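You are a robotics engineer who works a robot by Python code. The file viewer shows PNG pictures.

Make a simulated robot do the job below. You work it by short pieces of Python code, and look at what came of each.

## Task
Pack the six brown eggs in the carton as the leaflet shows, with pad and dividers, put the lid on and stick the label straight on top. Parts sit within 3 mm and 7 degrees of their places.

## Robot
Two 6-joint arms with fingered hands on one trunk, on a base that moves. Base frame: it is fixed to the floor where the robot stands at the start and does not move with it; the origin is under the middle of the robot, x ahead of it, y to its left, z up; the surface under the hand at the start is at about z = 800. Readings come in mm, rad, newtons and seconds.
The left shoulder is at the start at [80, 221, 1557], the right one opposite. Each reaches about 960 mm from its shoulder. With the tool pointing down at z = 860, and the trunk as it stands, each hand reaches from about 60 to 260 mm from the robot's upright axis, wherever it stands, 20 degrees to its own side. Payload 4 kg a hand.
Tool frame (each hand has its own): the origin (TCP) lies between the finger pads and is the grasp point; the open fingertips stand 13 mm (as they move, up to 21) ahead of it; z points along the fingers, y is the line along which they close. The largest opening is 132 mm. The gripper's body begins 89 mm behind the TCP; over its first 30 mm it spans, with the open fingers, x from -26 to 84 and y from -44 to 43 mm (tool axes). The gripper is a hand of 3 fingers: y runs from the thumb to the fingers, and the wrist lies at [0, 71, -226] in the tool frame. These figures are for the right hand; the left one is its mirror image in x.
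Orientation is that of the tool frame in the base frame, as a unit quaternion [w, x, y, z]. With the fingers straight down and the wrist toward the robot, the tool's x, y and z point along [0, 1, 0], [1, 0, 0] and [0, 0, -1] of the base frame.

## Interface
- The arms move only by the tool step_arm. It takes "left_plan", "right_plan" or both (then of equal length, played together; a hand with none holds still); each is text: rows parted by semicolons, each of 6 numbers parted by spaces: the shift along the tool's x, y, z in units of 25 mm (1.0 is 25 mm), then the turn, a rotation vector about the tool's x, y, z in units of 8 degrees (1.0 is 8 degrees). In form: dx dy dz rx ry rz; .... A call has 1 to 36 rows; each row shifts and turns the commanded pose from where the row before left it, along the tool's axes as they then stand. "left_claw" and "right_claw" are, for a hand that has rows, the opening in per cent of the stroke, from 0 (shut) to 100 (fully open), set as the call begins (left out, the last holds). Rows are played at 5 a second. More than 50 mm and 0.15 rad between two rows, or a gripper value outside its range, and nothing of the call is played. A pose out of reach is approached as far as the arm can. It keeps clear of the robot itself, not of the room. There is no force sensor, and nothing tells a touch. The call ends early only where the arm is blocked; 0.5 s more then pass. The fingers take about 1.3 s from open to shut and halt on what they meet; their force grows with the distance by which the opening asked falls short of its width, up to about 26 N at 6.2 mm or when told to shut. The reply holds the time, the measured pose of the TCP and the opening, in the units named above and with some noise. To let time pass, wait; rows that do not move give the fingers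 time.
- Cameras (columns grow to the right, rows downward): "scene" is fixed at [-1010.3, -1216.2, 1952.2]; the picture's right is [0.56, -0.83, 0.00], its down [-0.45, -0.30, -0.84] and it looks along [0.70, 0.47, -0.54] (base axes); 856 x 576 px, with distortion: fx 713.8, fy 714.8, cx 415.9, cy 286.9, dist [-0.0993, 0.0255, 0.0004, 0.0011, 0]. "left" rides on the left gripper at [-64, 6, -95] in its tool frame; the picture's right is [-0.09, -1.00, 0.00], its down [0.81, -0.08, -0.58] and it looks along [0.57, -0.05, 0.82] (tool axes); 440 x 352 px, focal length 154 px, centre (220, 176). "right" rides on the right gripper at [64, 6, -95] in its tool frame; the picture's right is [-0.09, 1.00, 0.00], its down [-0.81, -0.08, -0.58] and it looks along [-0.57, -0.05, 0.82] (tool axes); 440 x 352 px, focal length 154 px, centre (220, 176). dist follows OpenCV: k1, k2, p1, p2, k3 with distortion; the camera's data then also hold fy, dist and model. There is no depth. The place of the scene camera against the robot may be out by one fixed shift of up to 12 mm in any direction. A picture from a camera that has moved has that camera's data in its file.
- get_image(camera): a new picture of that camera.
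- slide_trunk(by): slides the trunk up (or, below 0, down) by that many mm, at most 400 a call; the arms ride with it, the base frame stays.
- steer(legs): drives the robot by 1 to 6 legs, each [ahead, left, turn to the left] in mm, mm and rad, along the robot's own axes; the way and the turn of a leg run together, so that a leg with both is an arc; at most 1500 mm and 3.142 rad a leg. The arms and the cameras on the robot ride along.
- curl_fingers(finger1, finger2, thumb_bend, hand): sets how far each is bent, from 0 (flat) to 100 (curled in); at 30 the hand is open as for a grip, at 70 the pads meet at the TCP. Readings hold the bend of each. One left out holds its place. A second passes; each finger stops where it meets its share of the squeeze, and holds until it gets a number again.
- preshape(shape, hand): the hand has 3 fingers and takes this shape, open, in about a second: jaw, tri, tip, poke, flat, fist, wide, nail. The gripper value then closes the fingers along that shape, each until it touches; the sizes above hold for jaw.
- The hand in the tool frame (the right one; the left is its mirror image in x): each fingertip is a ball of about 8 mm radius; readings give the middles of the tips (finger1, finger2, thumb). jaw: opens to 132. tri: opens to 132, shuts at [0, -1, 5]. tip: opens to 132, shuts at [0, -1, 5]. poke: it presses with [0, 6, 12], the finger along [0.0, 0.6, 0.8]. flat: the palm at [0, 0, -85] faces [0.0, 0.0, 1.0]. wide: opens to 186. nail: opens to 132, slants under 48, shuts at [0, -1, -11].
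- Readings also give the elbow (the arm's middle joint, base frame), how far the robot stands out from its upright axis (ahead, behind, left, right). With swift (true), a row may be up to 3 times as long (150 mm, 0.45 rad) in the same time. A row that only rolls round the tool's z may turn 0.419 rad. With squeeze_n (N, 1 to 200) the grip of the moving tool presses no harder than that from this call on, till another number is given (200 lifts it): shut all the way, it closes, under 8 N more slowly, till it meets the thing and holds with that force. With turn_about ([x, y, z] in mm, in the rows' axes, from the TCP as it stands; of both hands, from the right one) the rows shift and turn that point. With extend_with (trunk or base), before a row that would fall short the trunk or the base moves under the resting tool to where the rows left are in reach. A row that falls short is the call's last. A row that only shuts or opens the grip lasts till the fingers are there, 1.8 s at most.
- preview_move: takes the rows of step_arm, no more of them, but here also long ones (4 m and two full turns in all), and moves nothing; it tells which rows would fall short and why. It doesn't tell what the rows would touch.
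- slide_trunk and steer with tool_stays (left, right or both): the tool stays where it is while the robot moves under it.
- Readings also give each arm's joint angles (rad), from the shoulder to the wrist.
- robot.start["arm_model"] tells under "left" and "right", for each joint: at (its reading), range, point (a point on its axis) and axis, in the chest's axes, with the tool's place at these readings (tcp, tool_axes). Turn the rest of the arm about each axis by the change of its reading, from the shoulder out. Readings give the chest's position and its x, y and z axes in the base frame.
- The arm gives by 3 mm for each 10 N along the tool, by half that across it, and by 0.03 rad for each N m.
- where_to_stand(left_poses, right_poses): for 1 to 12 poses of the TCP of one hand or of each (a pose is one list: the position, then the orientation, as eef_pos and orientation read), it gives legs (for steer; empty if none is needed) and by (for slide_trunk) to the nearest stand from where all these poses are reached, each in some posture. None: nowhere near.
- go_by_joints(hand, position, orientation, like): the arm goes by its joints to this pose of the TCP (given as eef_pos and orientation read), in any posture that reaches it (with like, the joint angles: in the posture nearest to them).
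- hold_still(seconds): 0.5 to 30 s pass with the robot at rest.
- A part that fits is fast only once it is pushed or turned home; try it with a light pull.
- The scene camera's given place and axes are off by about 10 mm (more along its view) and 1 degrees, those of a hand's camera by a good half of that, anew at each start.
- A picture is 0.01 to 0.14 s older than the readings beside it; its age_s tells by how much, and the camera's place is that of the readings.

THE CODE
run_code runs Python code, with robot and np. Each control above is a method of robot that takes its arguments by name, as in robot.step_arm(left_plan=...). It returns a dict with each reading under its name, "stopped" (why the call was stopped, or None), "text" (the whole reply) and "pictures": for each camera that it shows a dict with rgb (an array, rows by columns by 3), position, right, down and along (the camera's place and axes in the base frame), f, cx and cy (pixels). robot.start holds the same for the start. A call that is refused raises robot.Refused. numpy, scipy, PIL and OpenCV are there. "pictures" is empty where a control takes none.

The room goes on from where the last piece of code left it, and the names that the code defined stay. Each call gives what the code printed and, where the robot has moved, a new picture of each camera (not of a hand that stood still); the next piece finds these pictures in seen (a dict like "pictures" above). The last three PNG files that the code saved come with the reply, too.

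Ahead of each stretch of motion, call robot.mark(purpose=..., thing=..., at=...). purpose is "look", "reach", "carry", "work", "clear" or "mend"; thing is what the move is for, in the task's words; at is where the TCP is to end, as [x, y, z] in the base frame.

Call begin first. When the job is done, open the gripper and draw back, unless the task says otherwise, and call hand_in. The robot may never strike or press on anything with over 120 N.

Request:
begin()

```text
The code runs in /workdir/runs/start0.
time_s: 0.0
left_eef_pos: [586.0, 92.5, 942.4]
left_orientation: [-0.001, 0.707, 0.707, -0.001]
left_gripper_width: 131.9
left_shape: jaw
left_bend: [30.0, 30.0, 30.0]
left_fingertips: [[-12.1, 74.0, 5.2], [12.9, 74.7, 4.7], [0.2, -74.8, 4.6]]
left_joint angles: [-0.222, 0.663, 0.0, 0.677, 0.157, -2.021, 0.239]
left_elbow: [333.4, 162.4, 1284.5]
right_eef_pos: [583.8, -92.8, 943.5]
right_orientation: [0.0, 0.707, 0.708, 0.0]
right_gripper_width: 131.7
right_shape: jaw
right_bend: [30.0, 30.0, 30.0]
right_fingertips: [[11.8, 73.4, 5.3], [-11.1, 73.6, 4.9], [0.4, -74.7, 3.9]]
right_joint angles: [-0.222, 0.663, 0.0, 0.681, 0.157, -2.023, 0.239]
right_elbow: [333.9, -164.3, 1282.9]
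trunk travel left (down, up): [-809.0, 31.0]
robot x, y, heading: [3.3, 0.1, 0.003]
stands out: [716.0, 290.0, 306.0, 307.0]
chest position: [4.1, 0.6, 1556.9]
chest axes: [[1.0, 0.0, -0.0035], [0.0, 1.0, 0.0], [0.0035, 0.0, 1.0]]
at 0 s; pictures: scene, right, left
```

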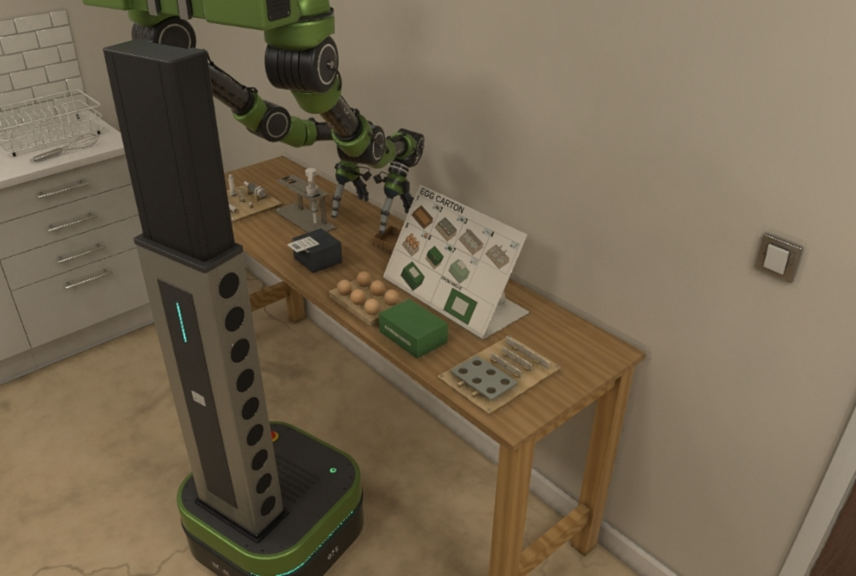

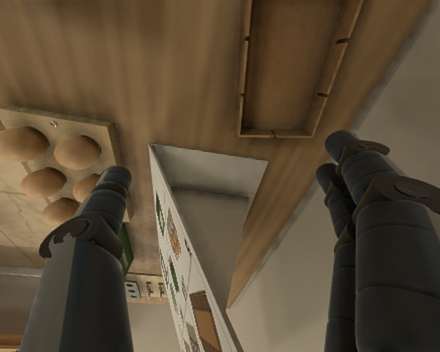

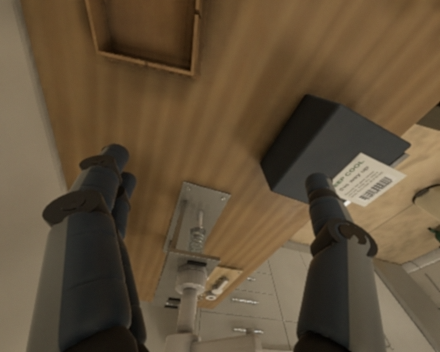

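```python
import cv2, json
from PIL import Image
S=robot.start
print({k:(v if k not in('pictures','text') else None) for k,v in S.items()})
for k,p in S['pictures'].items():
    print(k,{a:(b if a!='rgb' else b.shape) for a,b in p.items()})
def crop(img,x0,y0,x1,y1,s,name):
    im=Image.fromarray(np.asarray(img)[y0:y1,x0:x1]).resize((int((x1-x0)*s),int((y1-y0)*s)),Image.LANCZOS)
    im.save(name)
ims=[robot.get_image(camera='scene') for i in range(2)]
print(ims[0].keys())
sc=S['pictures']['scene']['rgb']
crop(sc,370,170,540,345,6,'a.png')
crop(sc,210,140,420,330,5,'b.png')
crop(sc,320,260,580,420,5,'c.png')
```

```text
{'stopped': None, 'text': None, 'time_s': 0.0, 'left_eef_pos': [586.0, 92.5, 942.4], 'left_orientation': [-0.001, 0.707, 0.707, -0.001], 'left_gripper_width': 131.9, 'left_shape': 'jaw', 'left_bend': [30.0, 30.0, 30.0], 'left_fingertips': [[-12.1, 74.0, 5.2], [12.9, 74.7, 4.7], [0.2, -74.8, 4.6]], 'left_joint angles': [-0.222, 0.663, 0.0, 0.677, 0.157, -2.021, 0.239], 'left_elbow': [333.4, 162.4, 1284.5], 'right_eef_pos': [583.8, -92.8, 943.5], 'right_orientation': [0.0, 0.707, 0.708, 0.0], 'right_gripper_width': 131.7, 'right_shape': 'jaw', 'right_bend': [30.0, 30.0, 30.0], 'right_fingertips': [[11.8, 73.4, 5.3], [-11.1, 73.6, 4.9], [0.4, -74.7, 3.9]], 'right_joint angles': [-0.222, 0.663, 0.0, 0.681, 0.157, -2.023, 0.239], 'right_elbow': [333.9, -164.3, 1282.9], 'trunk travel left (down, up)': [-809.0, 31.0], 'robot x, y, heading': [3.3, 0.1, 0.003], 'stands out': [716.0, 290.0, 306.0, 307.0], 'chest position': [4.1, 0.6, 1556.9], 'chest axes': [[1.0, 0.0, -0.0035], [0.0, 1.0, 0.0], [0.0035, 0.0, 1.0]], 'pictures': None, 'arm_model': {'left': {'at': [-0.22131, 0.6634, 0.0, 0.67806, 0.15691, -2.02039, 0.23946], 'range': [[-1.8675, 1.8675], [-1.15192, 2.16421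], [0.0, 0.0], [0.03491, 2.56563], [-2.86234, 2.86234], [-2.00713, 2.00713], [-3.00197, 3.00197]], 'point': [[74.2, 220.9, 104.0], [74.6, 220.9, 0.4], [142.5, 205.7, -88.0], [330.0, 163.6, -270.8], [425.8, 142.1, -332.3], [646.9, 92.4, -384.4], [602.2, 92.4, -438.3]], 'axis': [[-0.0035, 0.0, 1.0], [-0.2194, -0.9756, -0.0007], [0.0, 0.0, 0.0], [-0.2194, -0.9756, -0.0007], [-0.9509, 0.2137, 0.224], [-0.1826, -0.9714, 0.1515], [0.6384, 0.0, 0.7697]], 'slides': [False, False, False, False, False, False, False], 'tcp': [577.5, 92.4, -610.4], 'tool_axes': [[0.0, 1.0, -0.0001], [1.0, 0.0, 0.0057], [0.0057, -0.0001, -1.0]]}, 'right': {'at': [-0.22131, 0.66323, 0.0, 0.67998, 0.15691, -2.02196, 0.23981], 'range': [[-1.8675, 1.8675], [-1.15192, 2.16421], [0.0, 0.0], [0.03491, 2.56563], [-2.86234, 2.86234], [-2.00713, 2.00713], [-3.00197, 3.00197]], 'point': [[74.2, -220.8, 104.0], [74.6, -220.8, 0.4], [142.5, -205.6, -88.0], [329.9, -163.6, -270.8], [425.8, -142.1, -332.2], [647.0, -92.4, -383.9], [602.4, -92.4, -437.8]], 'axis': [[0.0035, 0.0, -1.0], [0.2194, -0.9756, 0.0008], [0.0, 0.0, 0.0], [0.2194, -0.9756, 0.0008], [0.9512, 0.2138, -0.2224], [0.1829, -0.9714, -0.1515], [-0.6384, -0.0001, -0.7697]], 'slides': [False, False, False, False, False, False, False], 'tcp': [577.6, -92.4, -609.9], 'tool_axes': [[-0.0001, 1.0, -0.0001], [1.0, 0.0001, 0.0058], [0.0058, -0.0001, -1.0]]}}}
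scene {'position': array([-1010.3, -1216.2,  1952.2]), 'right': array([ 0.5556, -0.8315,  0.    ]), 'down': array([-0.4468, -0.2985, -0.8434]), 'along': array([ 0.7012,  0.4686, -0.5373]), 'f': 713.8, 'cx': 415.9, 'cy': 286.9, 'fy': 714.8, 'dist': array([-0.0993,  0.0255,  0.0004,  0.0011,  0.    ]), 'model': 'radial', 'age_s': 0.086, 'rgb': (576, 856, 3)}
right {'position': array([ 590.2,  -30.7, 1036.6]), 'right': array([ 9.957e-01, -9.250e-02, -2.000e-04]), 'down': array([-0.0756, -0.8144,  0.5753]), 'along': array([-0.0533, -0.5728, -0.818 ]), 'f': 154.4, 'cx': 220.0, 'cy': 176.0, 'age_s': 0.081, 'rgb': (352, 440, 3)}
left {'position': array([ 590.1,   26.6, 1036.4]), 'right': array([-0.9956, -0.0933,  0.0022]), 'down': array([-0.0751,  0.8152,  0.5743]), 'along': array([-0.0554,  0.5716, -0.8186]), 'f': 154.4, 'cx': 220.0, 'cy': 176.0, 'age_s': 0.082, 'rgb': (352, 440, 3)}
dict_keys(['stopped', 'text', 'taken', 'pictures'])
at 0 s; pictures: a.png, b.png, c.png
```

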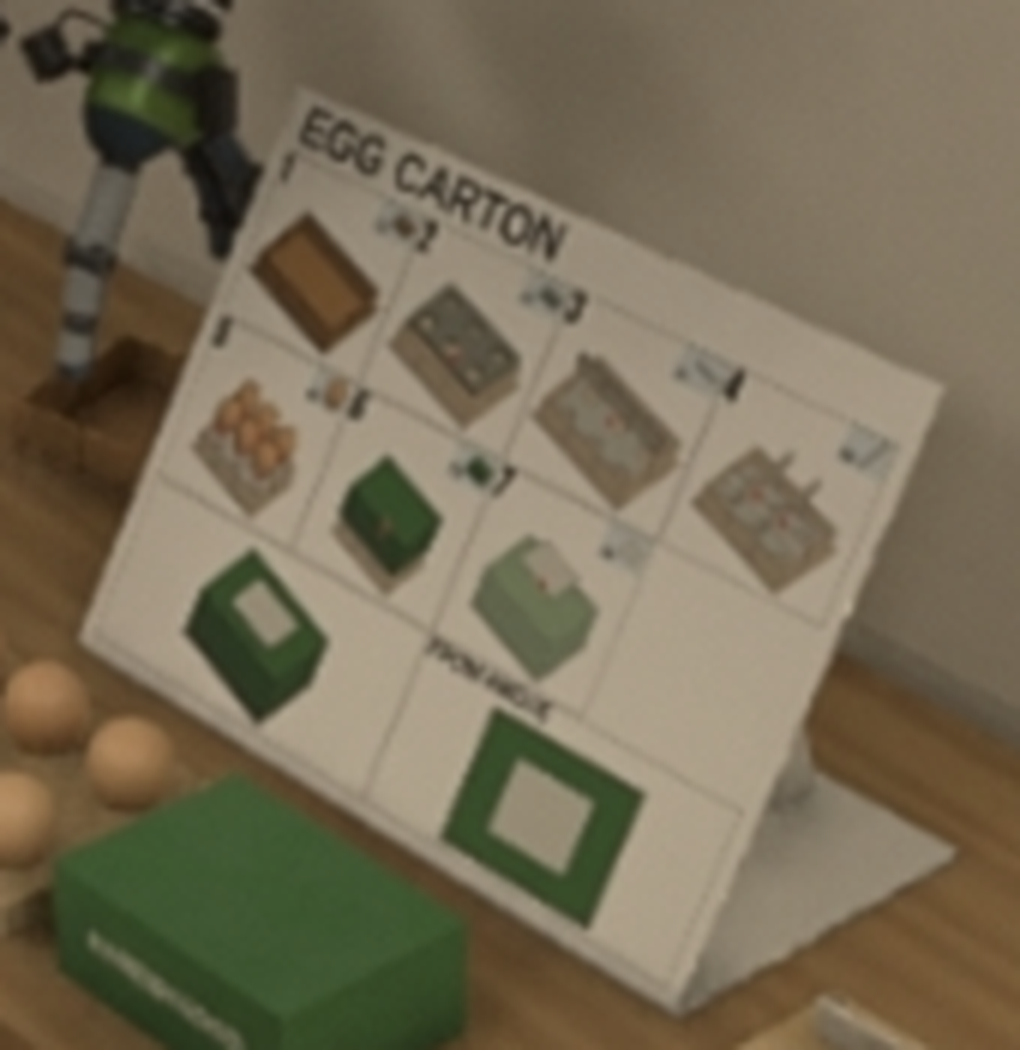

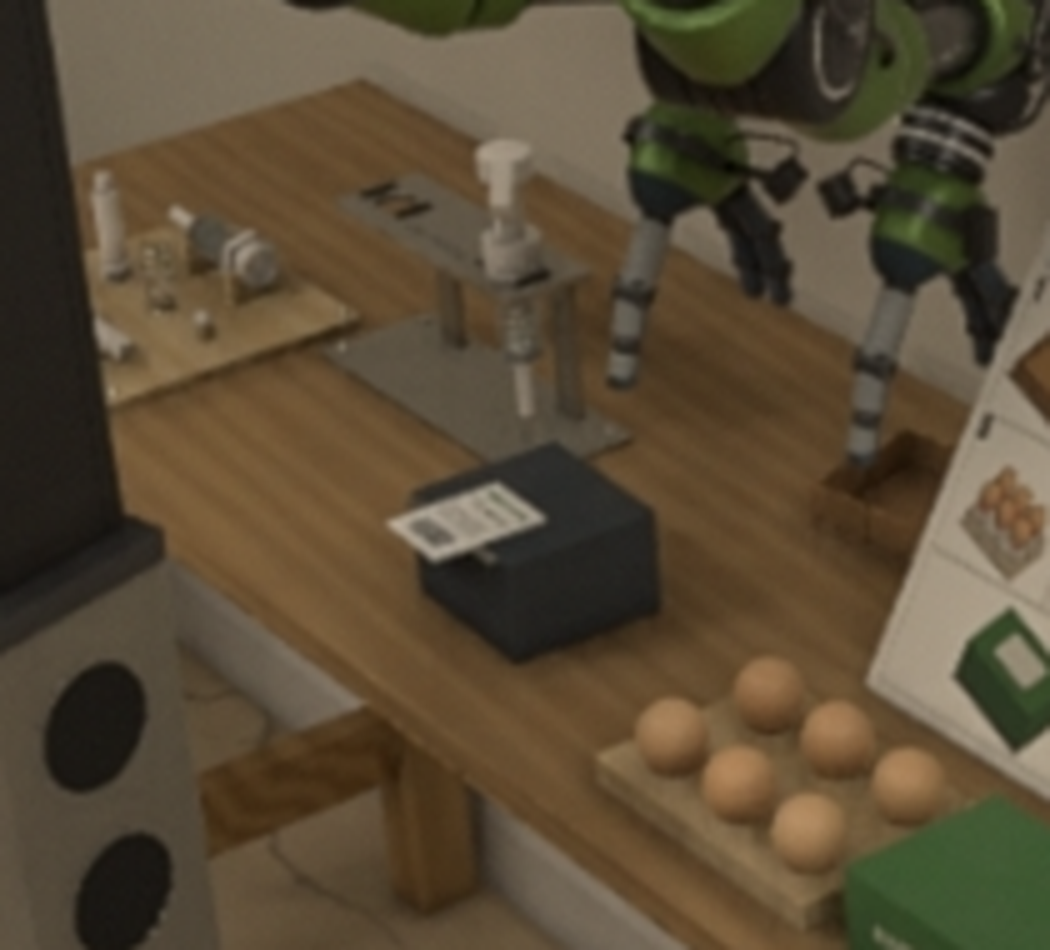

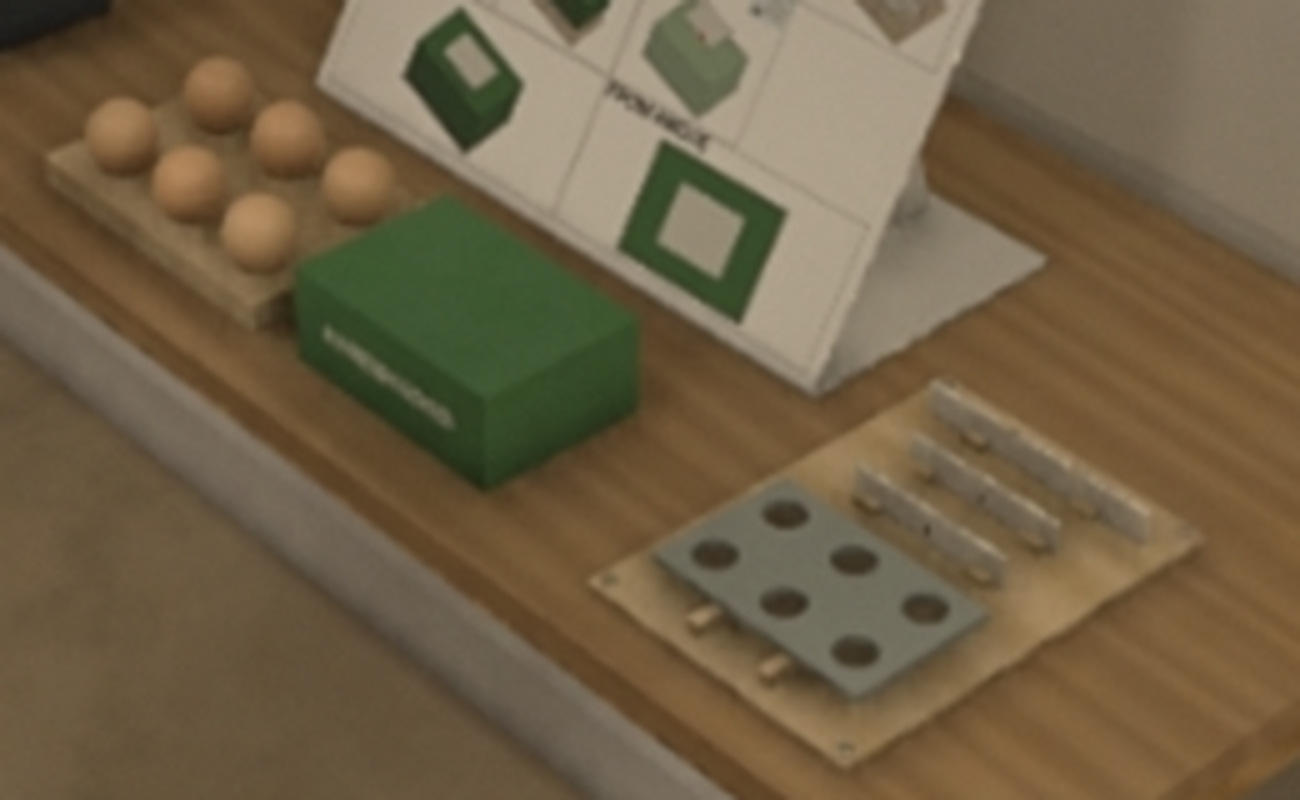

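```python
from scipy.spatial.transform import Rotation as Rot
def grab(cam,n=6):
    ps=[robot.get_image(camera=cam)['pictures'][cam] for i in range(n)]
    p=dict(ps[0]); p['rgb']=np.clip(np.mean([q['rgb'].astype(float) for q in ps],0)+.5,0,255).astype(np.uint8)
    for k in('position','right','down','along'): p[k]=np.mean([q[k] for q in ps],0)
    return p
def Kof(p): return np.array([[p['f'],0,p['cx']],[0,p.get('fy',p['f']),p['cy']],[0,0,1.]])
def Rof(p):
    M=np.array([p['right'],p['down'],p['along']],float); U,_,V=np.linalg.svd(M); return U@V
def ray(p,u,v):
    d=np.array(p.get('dist',np.zeros(5)),float)
    n=cv2.undistortPoints(np.array([[[u,v]]],float),Kof(p),d)[0,0]
    r=Rof(p).T@np.array([n[0],n[1],1]); return np.array(p['position'],float), r/np.linalg.norm(r)
def onz(p,u,v,z):
    o,r=ray(p,u,v); return o+r*(z-o[2])/r[2]
def proj(p,X):
    X=np.atleast_2d(np.array(X,float)); c=(X-p['position'])@Rof(p).T
    uv,_=cv2.projectPoints(c,np.zeros(3),np.zeros(3),Kof(p),np.array(p.get('dist',np.zeros(5)),float)); return uv[:,0]
def tri(obs):
    A=np.zeros((3,3));b=np.zeros(3)
    for p,u,v in obs:
        o,r=ray(p,u,v);M=np.eye(3)-np.outer(r,r);A+=M;b+=M@o
    X=np.linalg.solve(A,b); return X,[np.round(proj(p,X)[0]-[u,v],1) for p,u,v in obs]
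def view(p,x0,y0,x1,y1,s,name,gain=1.0,pts=None,lines=None,grid=True,gamma=1.0):
    img=p['rgb'] if isinstance(p,dict) else p
    M=np.array([[s,0,-s*x0],[0,s,-s*y0]],float)
    im=cv2.warpAffine(img,M,(int((x1-x0)*s),int((y1-y0)*s)),flags=cv2.INTER_CUBIC)
    im=np.clip(255*(im/255.*gain)**gamma,0,255).astype(np.uint8).copy()
    st=10 if s>=4 else 20
    if grid:
        for x in range((x0//st+1)*st,x1,st):
            X=int((x-x0)*s); cv2.line(im,(X,0),(X,8),(255,255,0),1); cv2.putText(im,str(x),(X-12,20),0,.38,(255,255,0),1)
        for y in range((y0//st+1)*st,y1,st):
            Y=int((y-y0)*s); cv2.line(im,(0,Y),(8,Y),(255,255,0),1); cv2.putText(im,str(y),(10,Y+4),0,.38,(255,255,0),1)
    f=lambda q:(int(round((q[0]-x0)*s)),int(round((q[1]-y0)*s)))
    if pts is not None:
        for q in pts: cv2.drawMarker(im,f(q),(255,0,0),cv2.MARKER_CROSS,9,1)
    if lines is not None:
        for L in lines:
            for a,b in zip(L[:-1],L[1:]): cv2.line(im,f(a),f(b),(0,255,255),1,cv2.LINE_AA)
    Image.fromarray(im).save(name)
def ortho(p,z,x0,x1,y0,y1,s,name,gain=1.0,st=20,lines=None):
    # top view: up = +x, left=+y
    xs=np.arange(x1,x0,-1/s); ys=np.arange(y1,y0,-1/s)
    X,Y=np.meshgrid(xs,ys,indexing='ij'); P=np.stack([X,Y,np.full_like(X,z)],-1).reshape(-1,3)
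    c=(P-p['position'])@Rof(p).T
    x=c[:,0]/c[:,2];y=c[:,1]/c[:,2]
    if 'dist' in p:
        k=p['dist'];r2=x*x+y*y;rad=1+k[0]*r2+k[1]*r2*r2
        x,y=x*rad+2*k[2]*x*y+k[3]*(r2+2*x*x),y*rad+k[2]*(r2+2*y*y)+2*k[3]*x*y
    u=x*p['f']+p['cx'];v=y*p.get('fy',p['f'])+p['cy'];u[c[:,2]<1]=-99
    im=cv2.remap(p['rgb'],u.reshape(X.shape).astype(np.float32),v.reshape(X.shape).astype(np.float32),cv2.INTER_CUBIC)
    im=np.clip(im*float(gain),0,255).astype(np.uint8).copy()
    for xx in range(int(np.ceil(x0/st))*st,int(x1),st):
        r=int((x1-xx)*s); cv2.line(im,(0,r),(8,r),(255,255,0),1); cv2.putText(im,str(xx),(10,r+4),0,.38,(255,255,0),1)
        for yy in range(int(np.ceil(y0/st))*st,int(y1),st): cv2.circle(im,(int((y1-yy)*s),r),1,(255,255,0),-1)
    for yy in range(int(np.ceil(y0/st))*st,int(y1),st):
        cc=int((y1-yy)*s); cv2.line(im,(cc,0),(cc,8),(255,255,0),1); cv2.putText(im,str(yy),(cc-12,20),0,.38,(255,255,0),1)
    if lines is not None:
        for L in lines:
            for a,b in zip(L[:-1],L[1:]): cv2.line(im,(int(round((y1-a[1])*s)),int(round((x1-a[0])*s))),(int(round((y1-b[1])*s)),int(round((x1-b[0])*s))),(0,255,255),1,cv2.LINE_AA)
    if name: Image.fromarray(im).save(name)
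    return im
np.set_printoptions(precision=2,suppress=True)
SC0=grab('scene',16);R0=grab('right',8);L0=grab('left',8)
ortho(SC0,800,250,850,-850,650,1.0,'a.png',1.3,st=50)
view(R0,0,0,440,352,3,'b.png',1.5)
view(L0,0,0,440,352,3,'c.png',1.5)
```

```text
at 0 s; pictures: a.png, b.png, c.png
```

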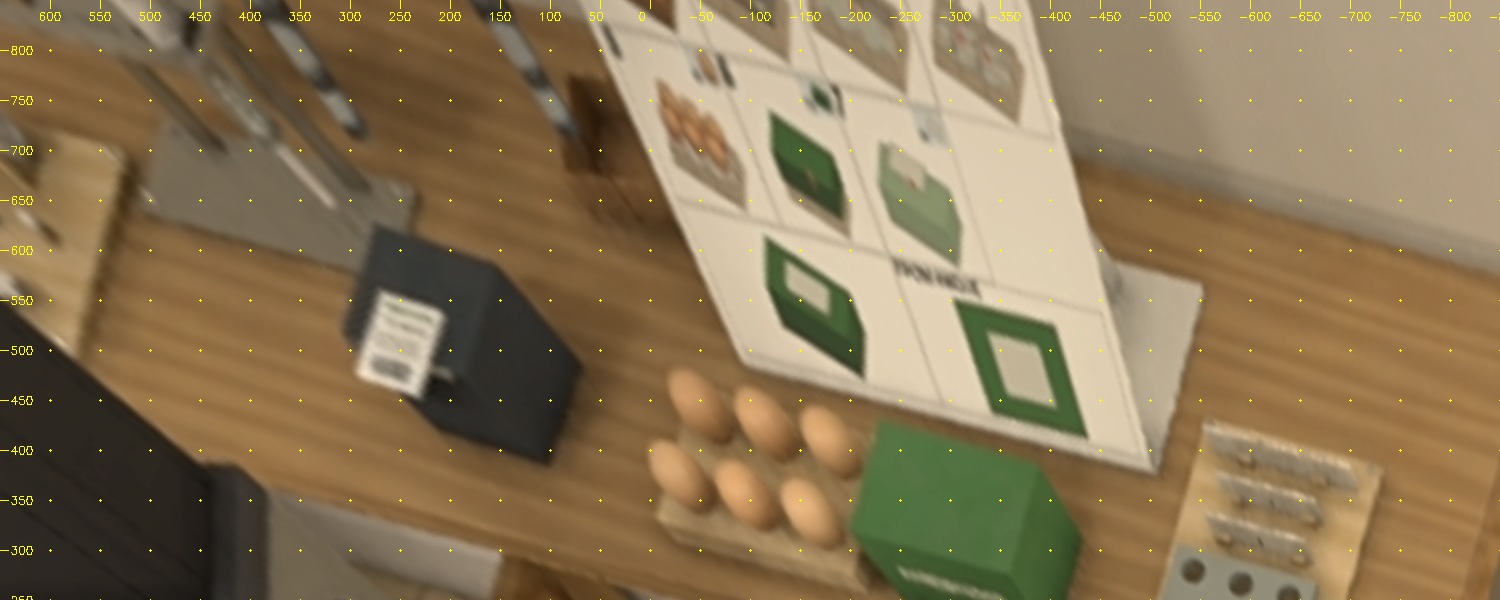

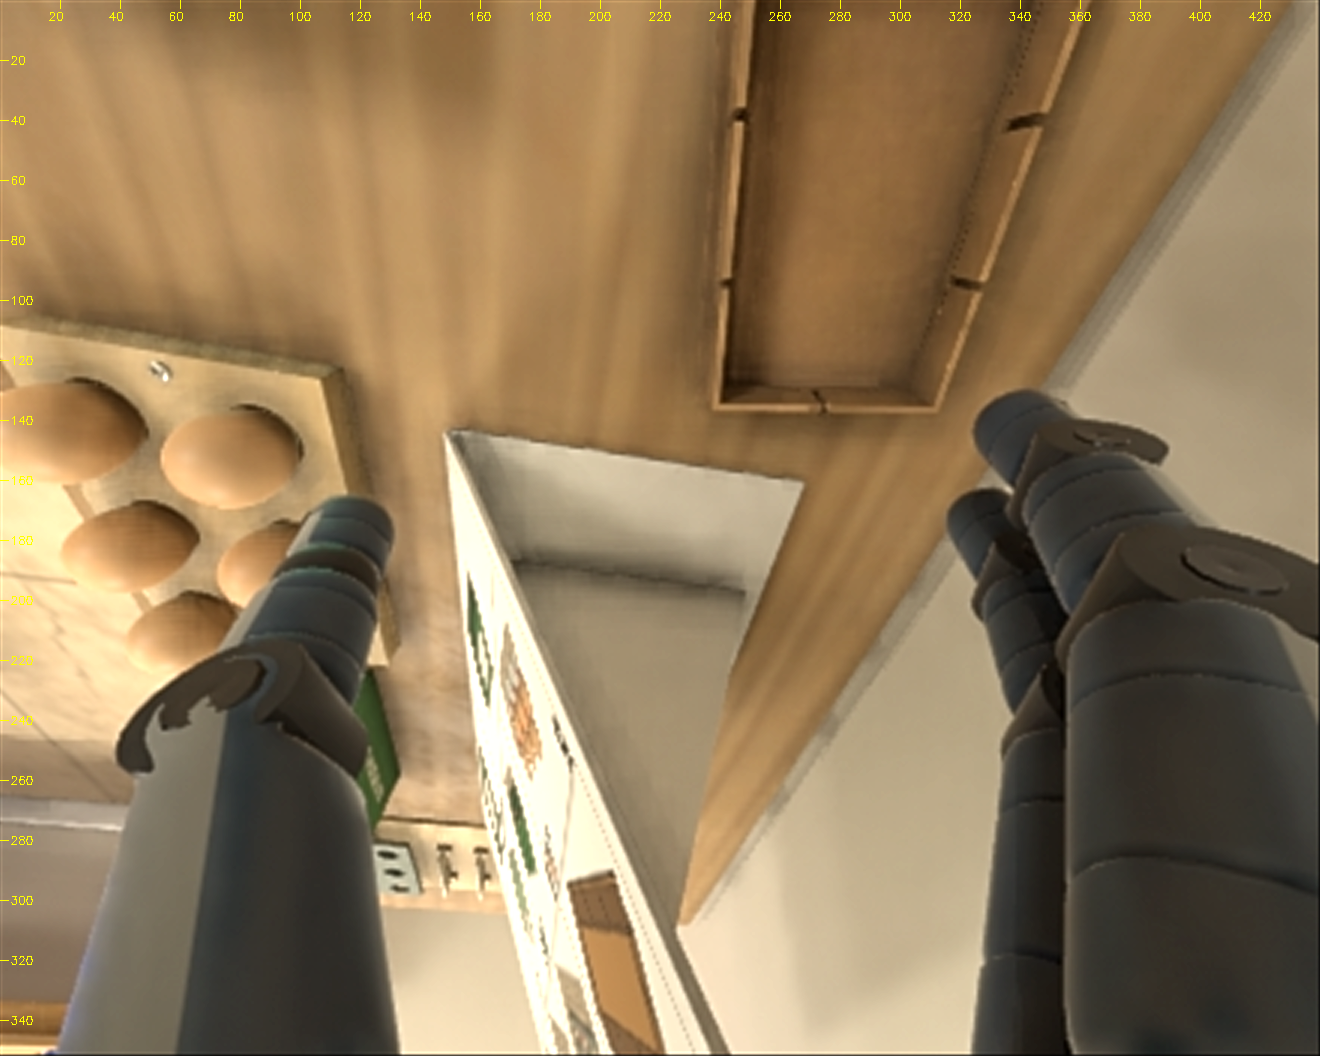

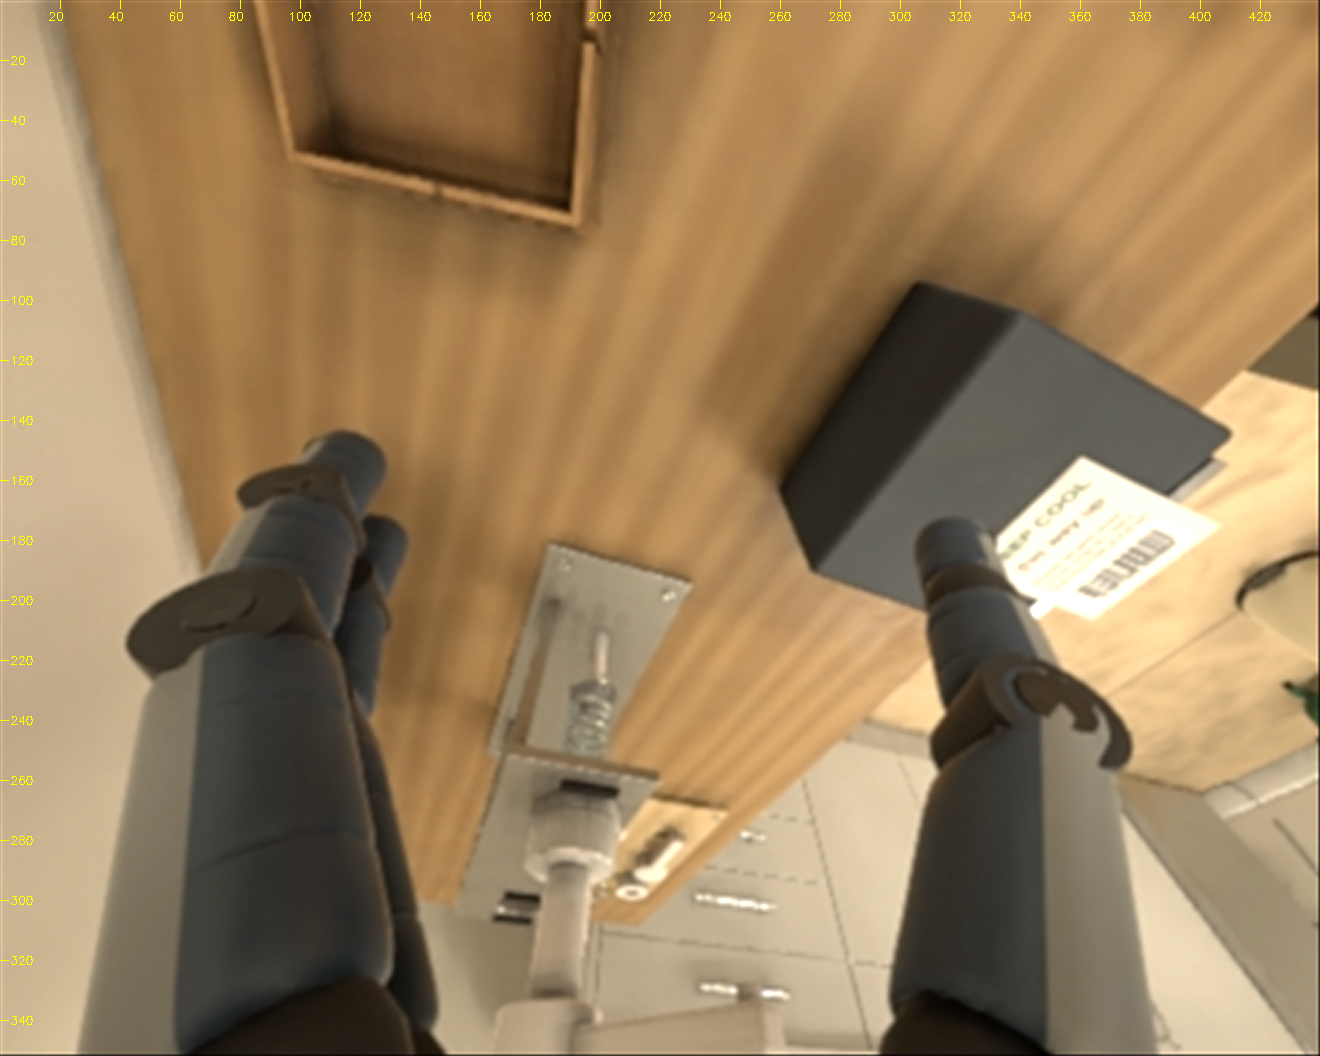

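```python
src=np.array([[370+301/6,170+88/6],[370+943/6,170+386/6],[370+682/6,170+1010/6],[370+80/6,170+640/6]],np.float32)-0.4
dst=np.array([[0,0],[1400,0],[1400,1100],[0,1100]],np.float32)
H=cv2.getPerspectiveTransform(src,dst)
im=cv2.warpPerspective(SC0['rgb'],H,(1400,1100),flags=cv2.INTER_LANCZOS4).astype(float)
im=np.clip((im+1.0*(im-cv2.GaussianBlur(im,(0,0),12)))*1.35,0,255).astype(np.uint8)
Image.fromarray(im).save('a.png')
view(SC0,430,325,570,420,10,'b.png',1.5)
ortho(SC0,800,50,550,-780,0,1.8,'c.png',1.3,st=50)
```

```text
at 0 s; pictures: a.png, b.png, c.png
```

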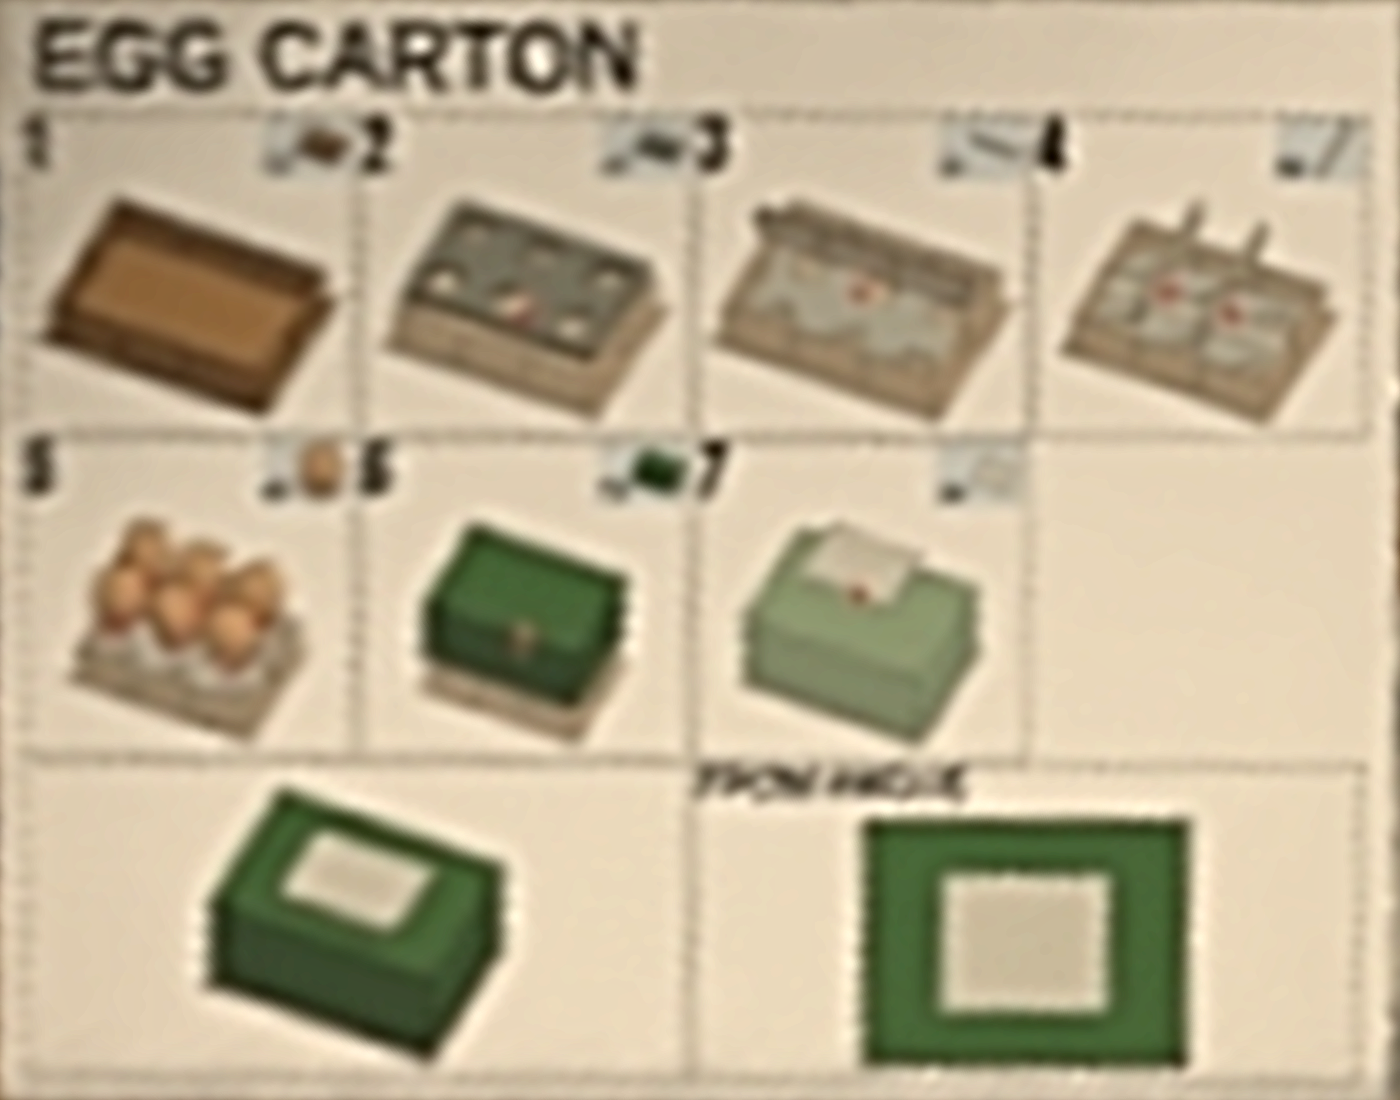

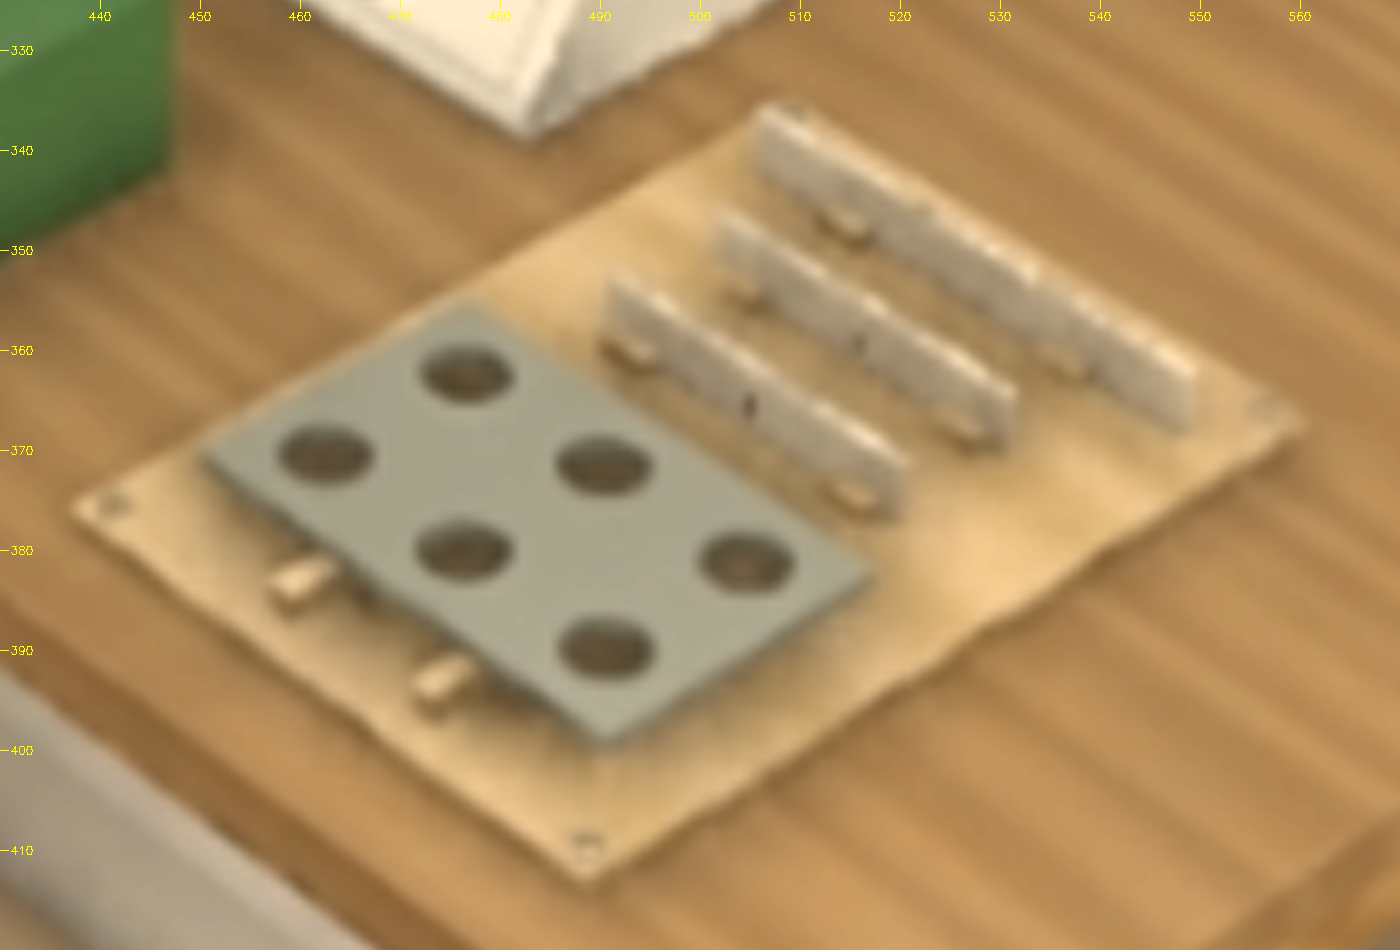

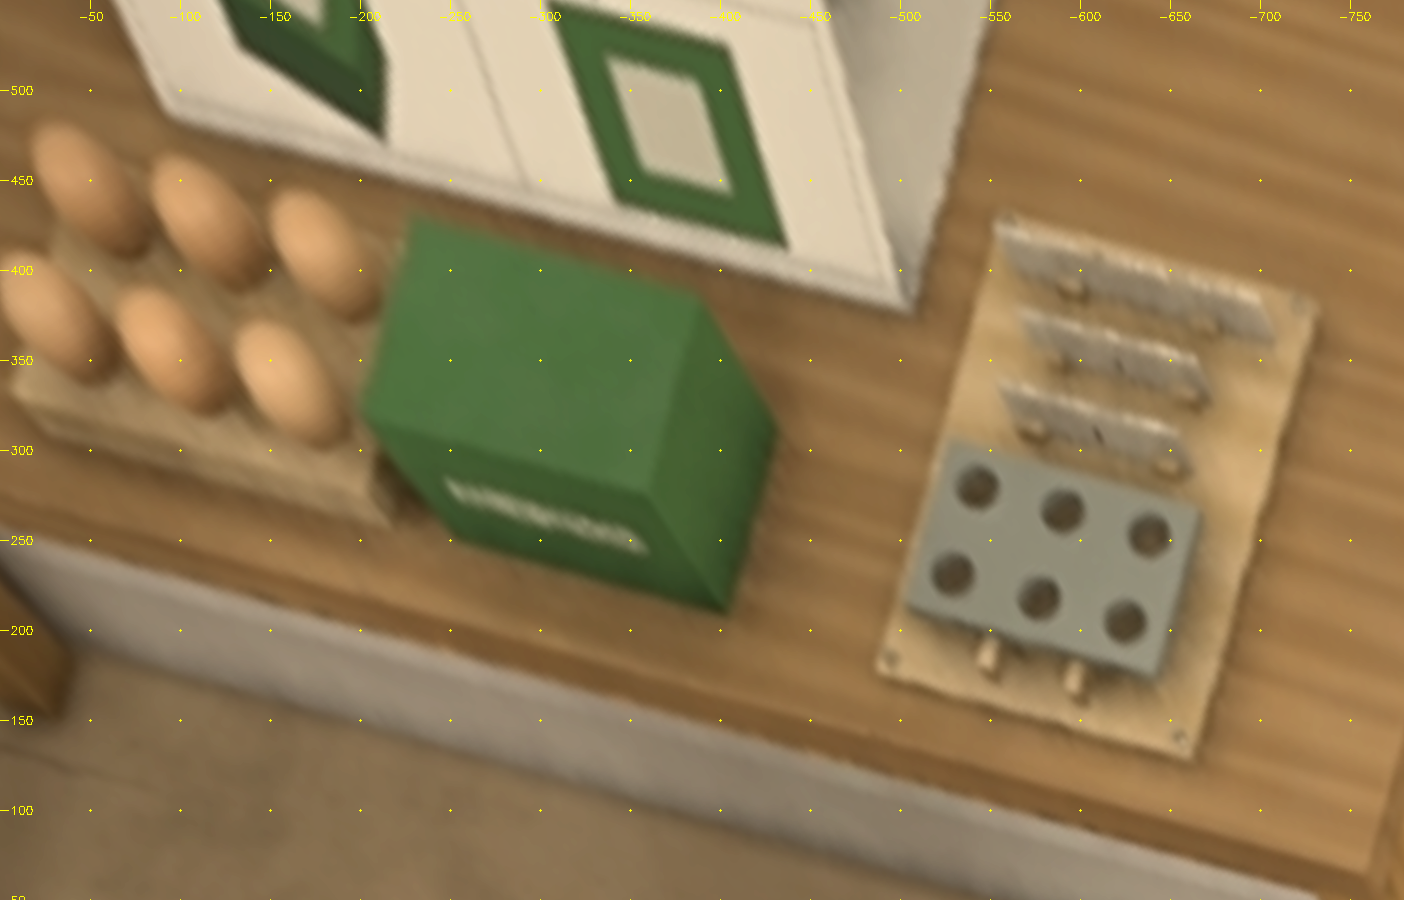

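```python
view(R0,225,0,370,150,8,'a.png',1.9)
view(L0,75,0,215,90,9,'b.png',1.7)
view(SC0,360,205,420,265,16,'c.png',2.2)
```

```text
at 0 s; pictures: a.png, b.png, c.png
```

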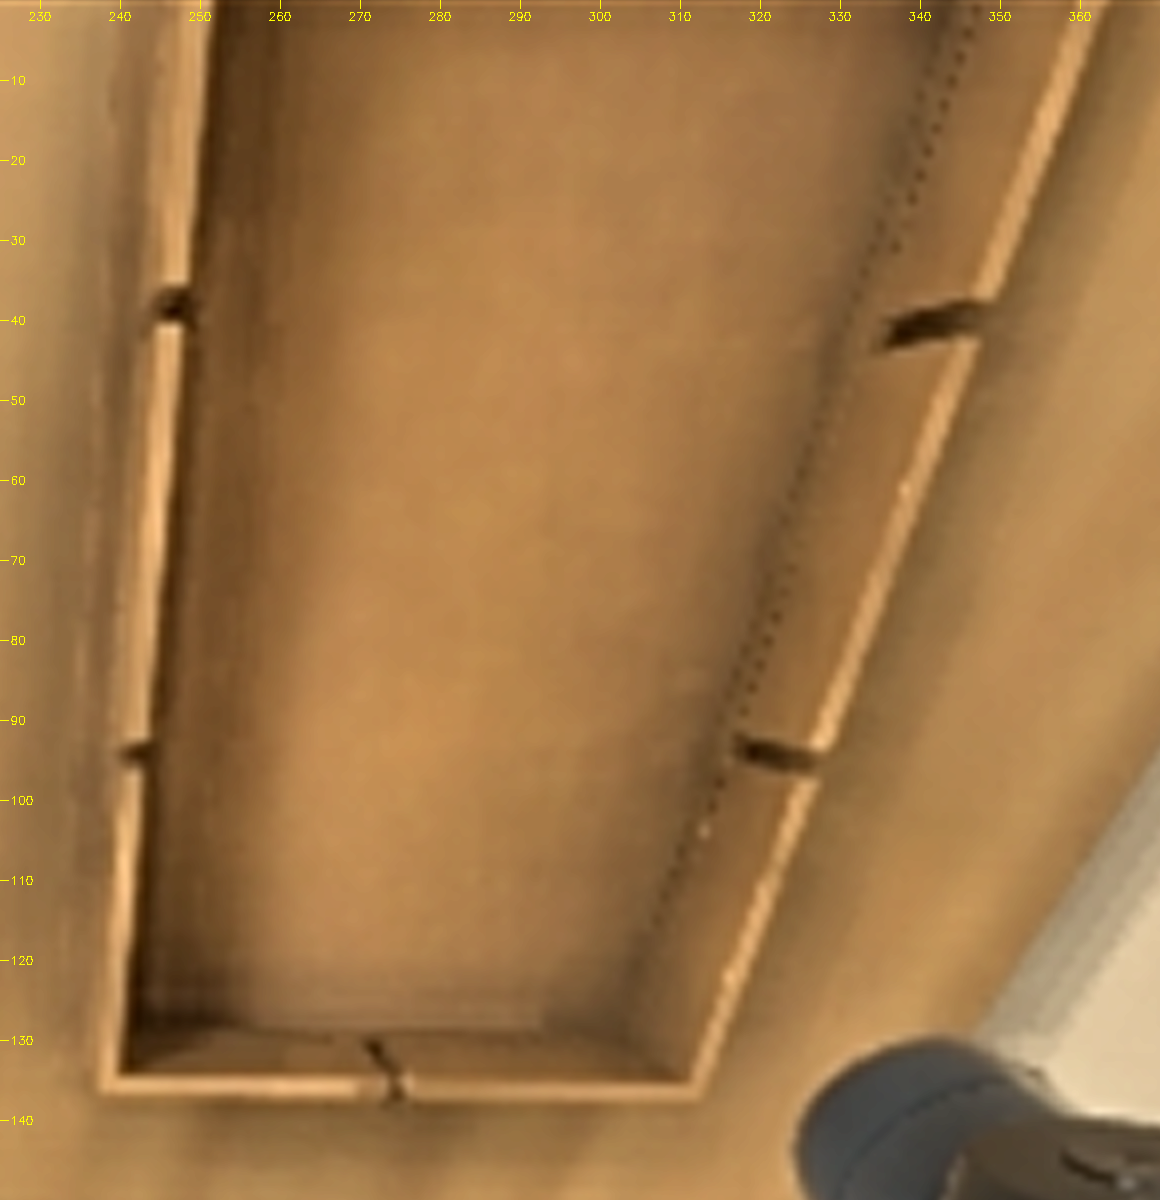

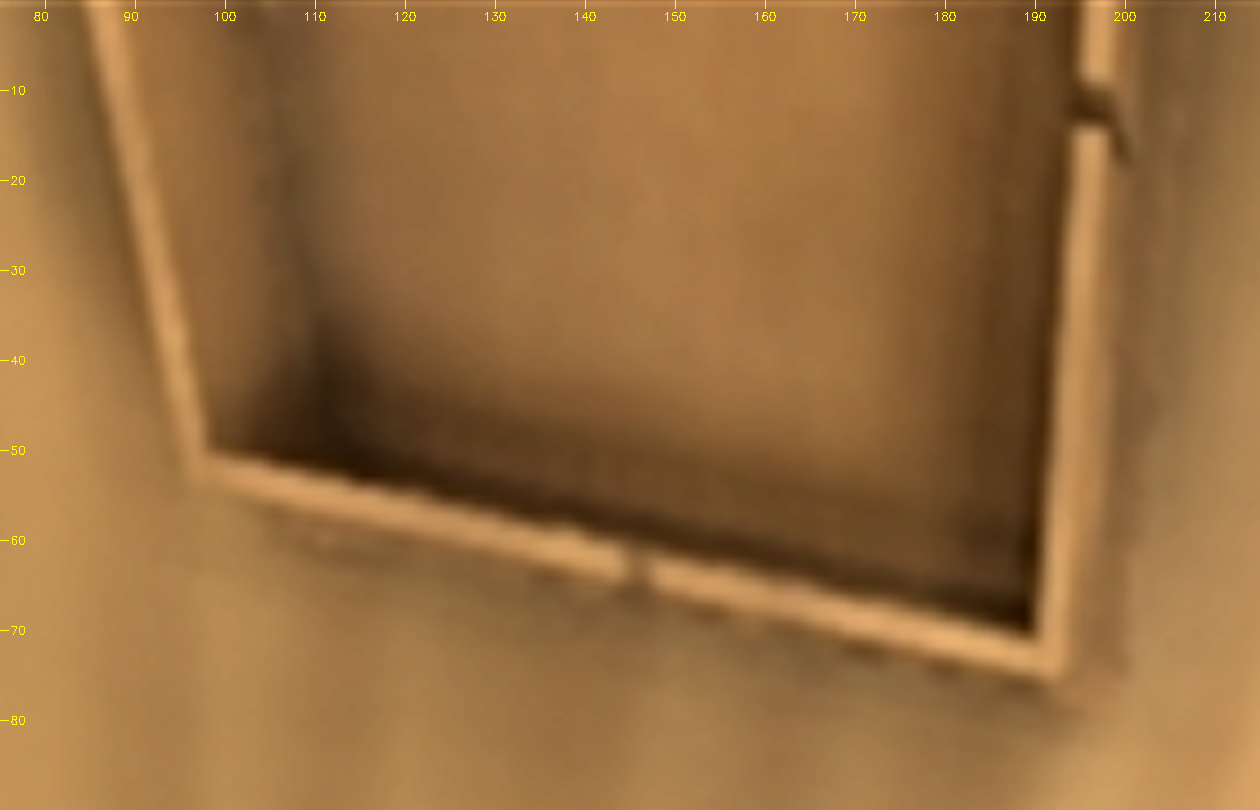

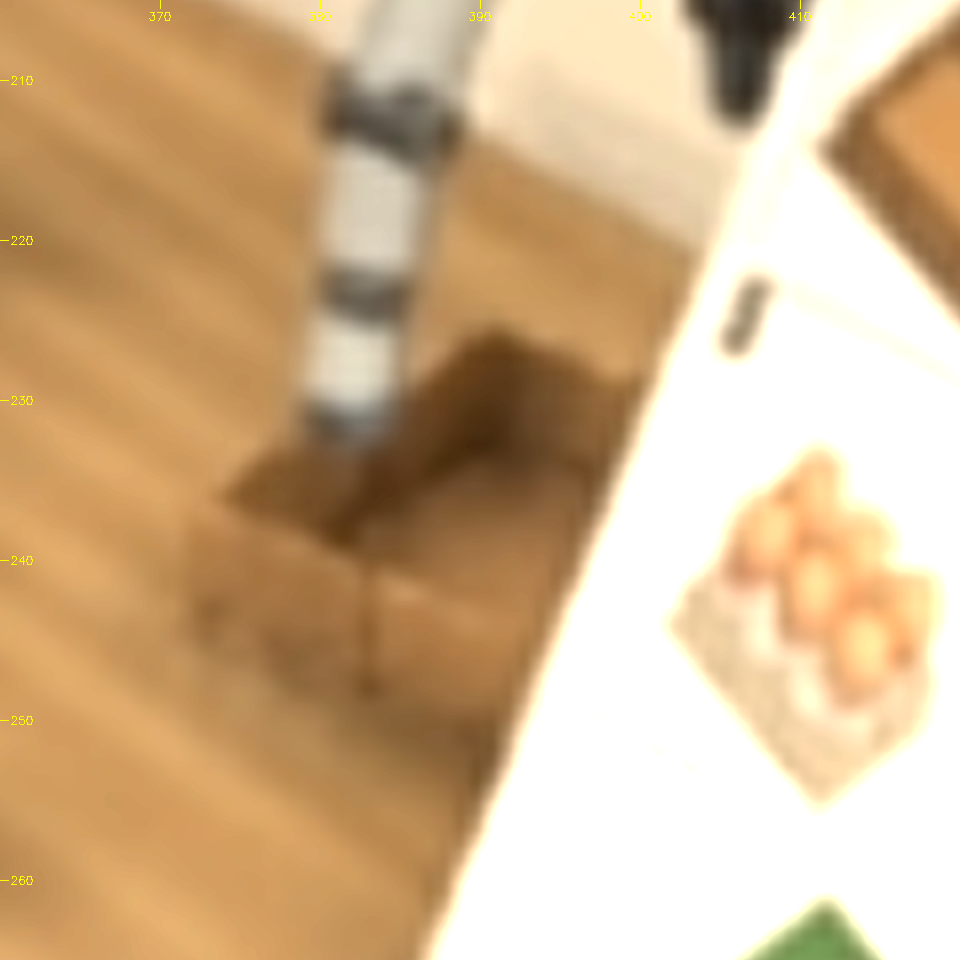

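```python
print('slot near-left',tri([(R0,246.5,38),(L0,196.2,11.8),(SC0,383,240.7)]))
print('near-left corner',tri([(L0,193,75),(SC0,372,236.5)]))
print('far-left corner',tri([(L0,95.8,53.3),(SC0,391,225)]))
for z in (825,830,835):
    print(z,[onz(R0,*q,z)[:2] for q in [(237.3,136.6),(312.5,137.6),(246.5,38),(242.3,94),(347,40),(327,95.3),(274.5,136)]],[onz(L0,*q,z)[:2] for q in [(193,75),(95.8,53.3),(196.2,11.8),(145.5,63.5)]])
# leaflet
print('leaflet BL',tri([(R0,149,143.5),(SC0,383,276.7)]))
for z in(800,):
    print(onz(R0,149,143.5,z),onz(R0,268,161,z),onz(SC0,383,276.7,z),onz(SC0,483,339,z),onz(SC0,529,311.7,z))
bl=onz(SC0,383,276.7,803);br=onz(SC0,483,338,803);e=(br-bl)/np.linalg.norm(br-bl);print(e,np.degrees(np.arctan2(-e[0],-e[1])))
for (u,v),b in(((420,184.5),bl),((527,234),br)):
    o,r=ray(SC0,u,v);t=((b-o)@e)/(r@e);print('top',o+t*r)
# label block
print('block',tri([(L0,306,94),(SC0,341.5,262)]),tri([(L0,339.5,103.5),(SC0,341,241.5)]),tri([(L0,271,190),(SC0,320.7,229)]))
print('label',tri([(L0,361,152),(SC0,319,243.3)]),tri([(L0,406.5,175),(SC0,296.7,251.7)]),tri([(L0,364,206.5),(SC0,287.7,244.5)]))
print('table corners',onz(SC0,511,445,800),onz(SC0,644,354,800),onz(SC0,282,156,800))
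print('legs',onz(SC0,586,556,0),onz(SC0,296,320,0))
```

```text
slot near-left (array([614.03,  -9.07, 842.19]), [array([-3.4, -1.4]), array([0.3, 4. ]), array([ 1.5, -0.3])])
near-left corner (array([615.23,  38.1 , 842.05]), [array([2.1, 3.1]), array([ 1. , -0.1])])
far-left corner (array([705.87,  27.89, 848.87]), [array([3.3, 2.2]), array([ 0.7, -0.4])])
825 [array([ 607.2 , -113.02]), array([ 713.93, -124.42]), array([619.6 ,  -8.58]), array([614.8 , -59.63]), array([723.13, -19.76]), array([718.1 , -70.65]), array([ 659.72, -117.01])] [array([619.8 ,  36.28]), array([723.41,  26.41]), array([616.41, -14.94]), array([672.01,  30.47])]
830 [array([ 606.8 , -111.08]), array([ 711. , -122.2]), array([618.91,  -9.1 ]), array([614.22, -58.95]), array([719.99, -20.02]), array([715.07, -69.71]), array([ 658.07, -114.97])] [array([619.1 ,  36.05]), array([720.26,  26.41]), array([615.79, -13.96]), array([670.07,  30.38])]
835 [array([ 606.4 , -109.13]), array([ 708.08, -119.99]), array([618.21,  -9.63]), array([613.64, -58.27]), array([716.84, -20.28]), array([712.05, -68.76]), array([ 656.43, -112.93])] [array([618.4 ,  35.82]), array([717.11,  26.42]), array([615.17, -12.97]), array([668.14,  30.29])]
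leaflet BL (array([ 470.09, -112.18,  814.01]), [array([-2.6, -2.1]), array([ 1.5, -0. ])])
[ 465.39 -121.12  800.  ] [ 661.55 -172.15  800.  ] [485.65 -94.91 800.  ] [ 376.72 -507.08  800.  ] [ 563.36 -552.92  800.  ]
[-0.25 -0.97  0.  ] 14.362875442947775
top [ 628.94 -135.52 1064.43]
top [ 520.05 -543.33 1067.37]
block (array([471.5 ,  49.1 , 810.22]), [array([1.1, 4.5]), array([1.8, 0.6])]) (array([473.83,  48.2 , 882.31]), [array([1.3, 6.3]), array([1.8, 0.7])]) (array([506.25, 160.61, 877.43]), [array([0.6, 3.7]), array([1.1, 1.1])])
label (array([423.04,  94.16, 883.28]), [array([1.3, 5.9]), array([1.8, 1.3])]) (array([346.11, 118.6 , 882.18]), [array([1.3, 4.8]), array([1.4, 1.4])]) (array([365.12, 174.79, 881.74]), [array([0.8, 3.2]), array([0.9, 1.2])])
table corners [  64.44 -754.09  800.  ] [ 554.23 -895.18  800.  ] [1038.23  839.07  800.  ]
legs [ 497.16 -870.5     0.  ] [976.88 798.29   0.  ]
at 0 s; pictures: none, as the robot has not moved
```

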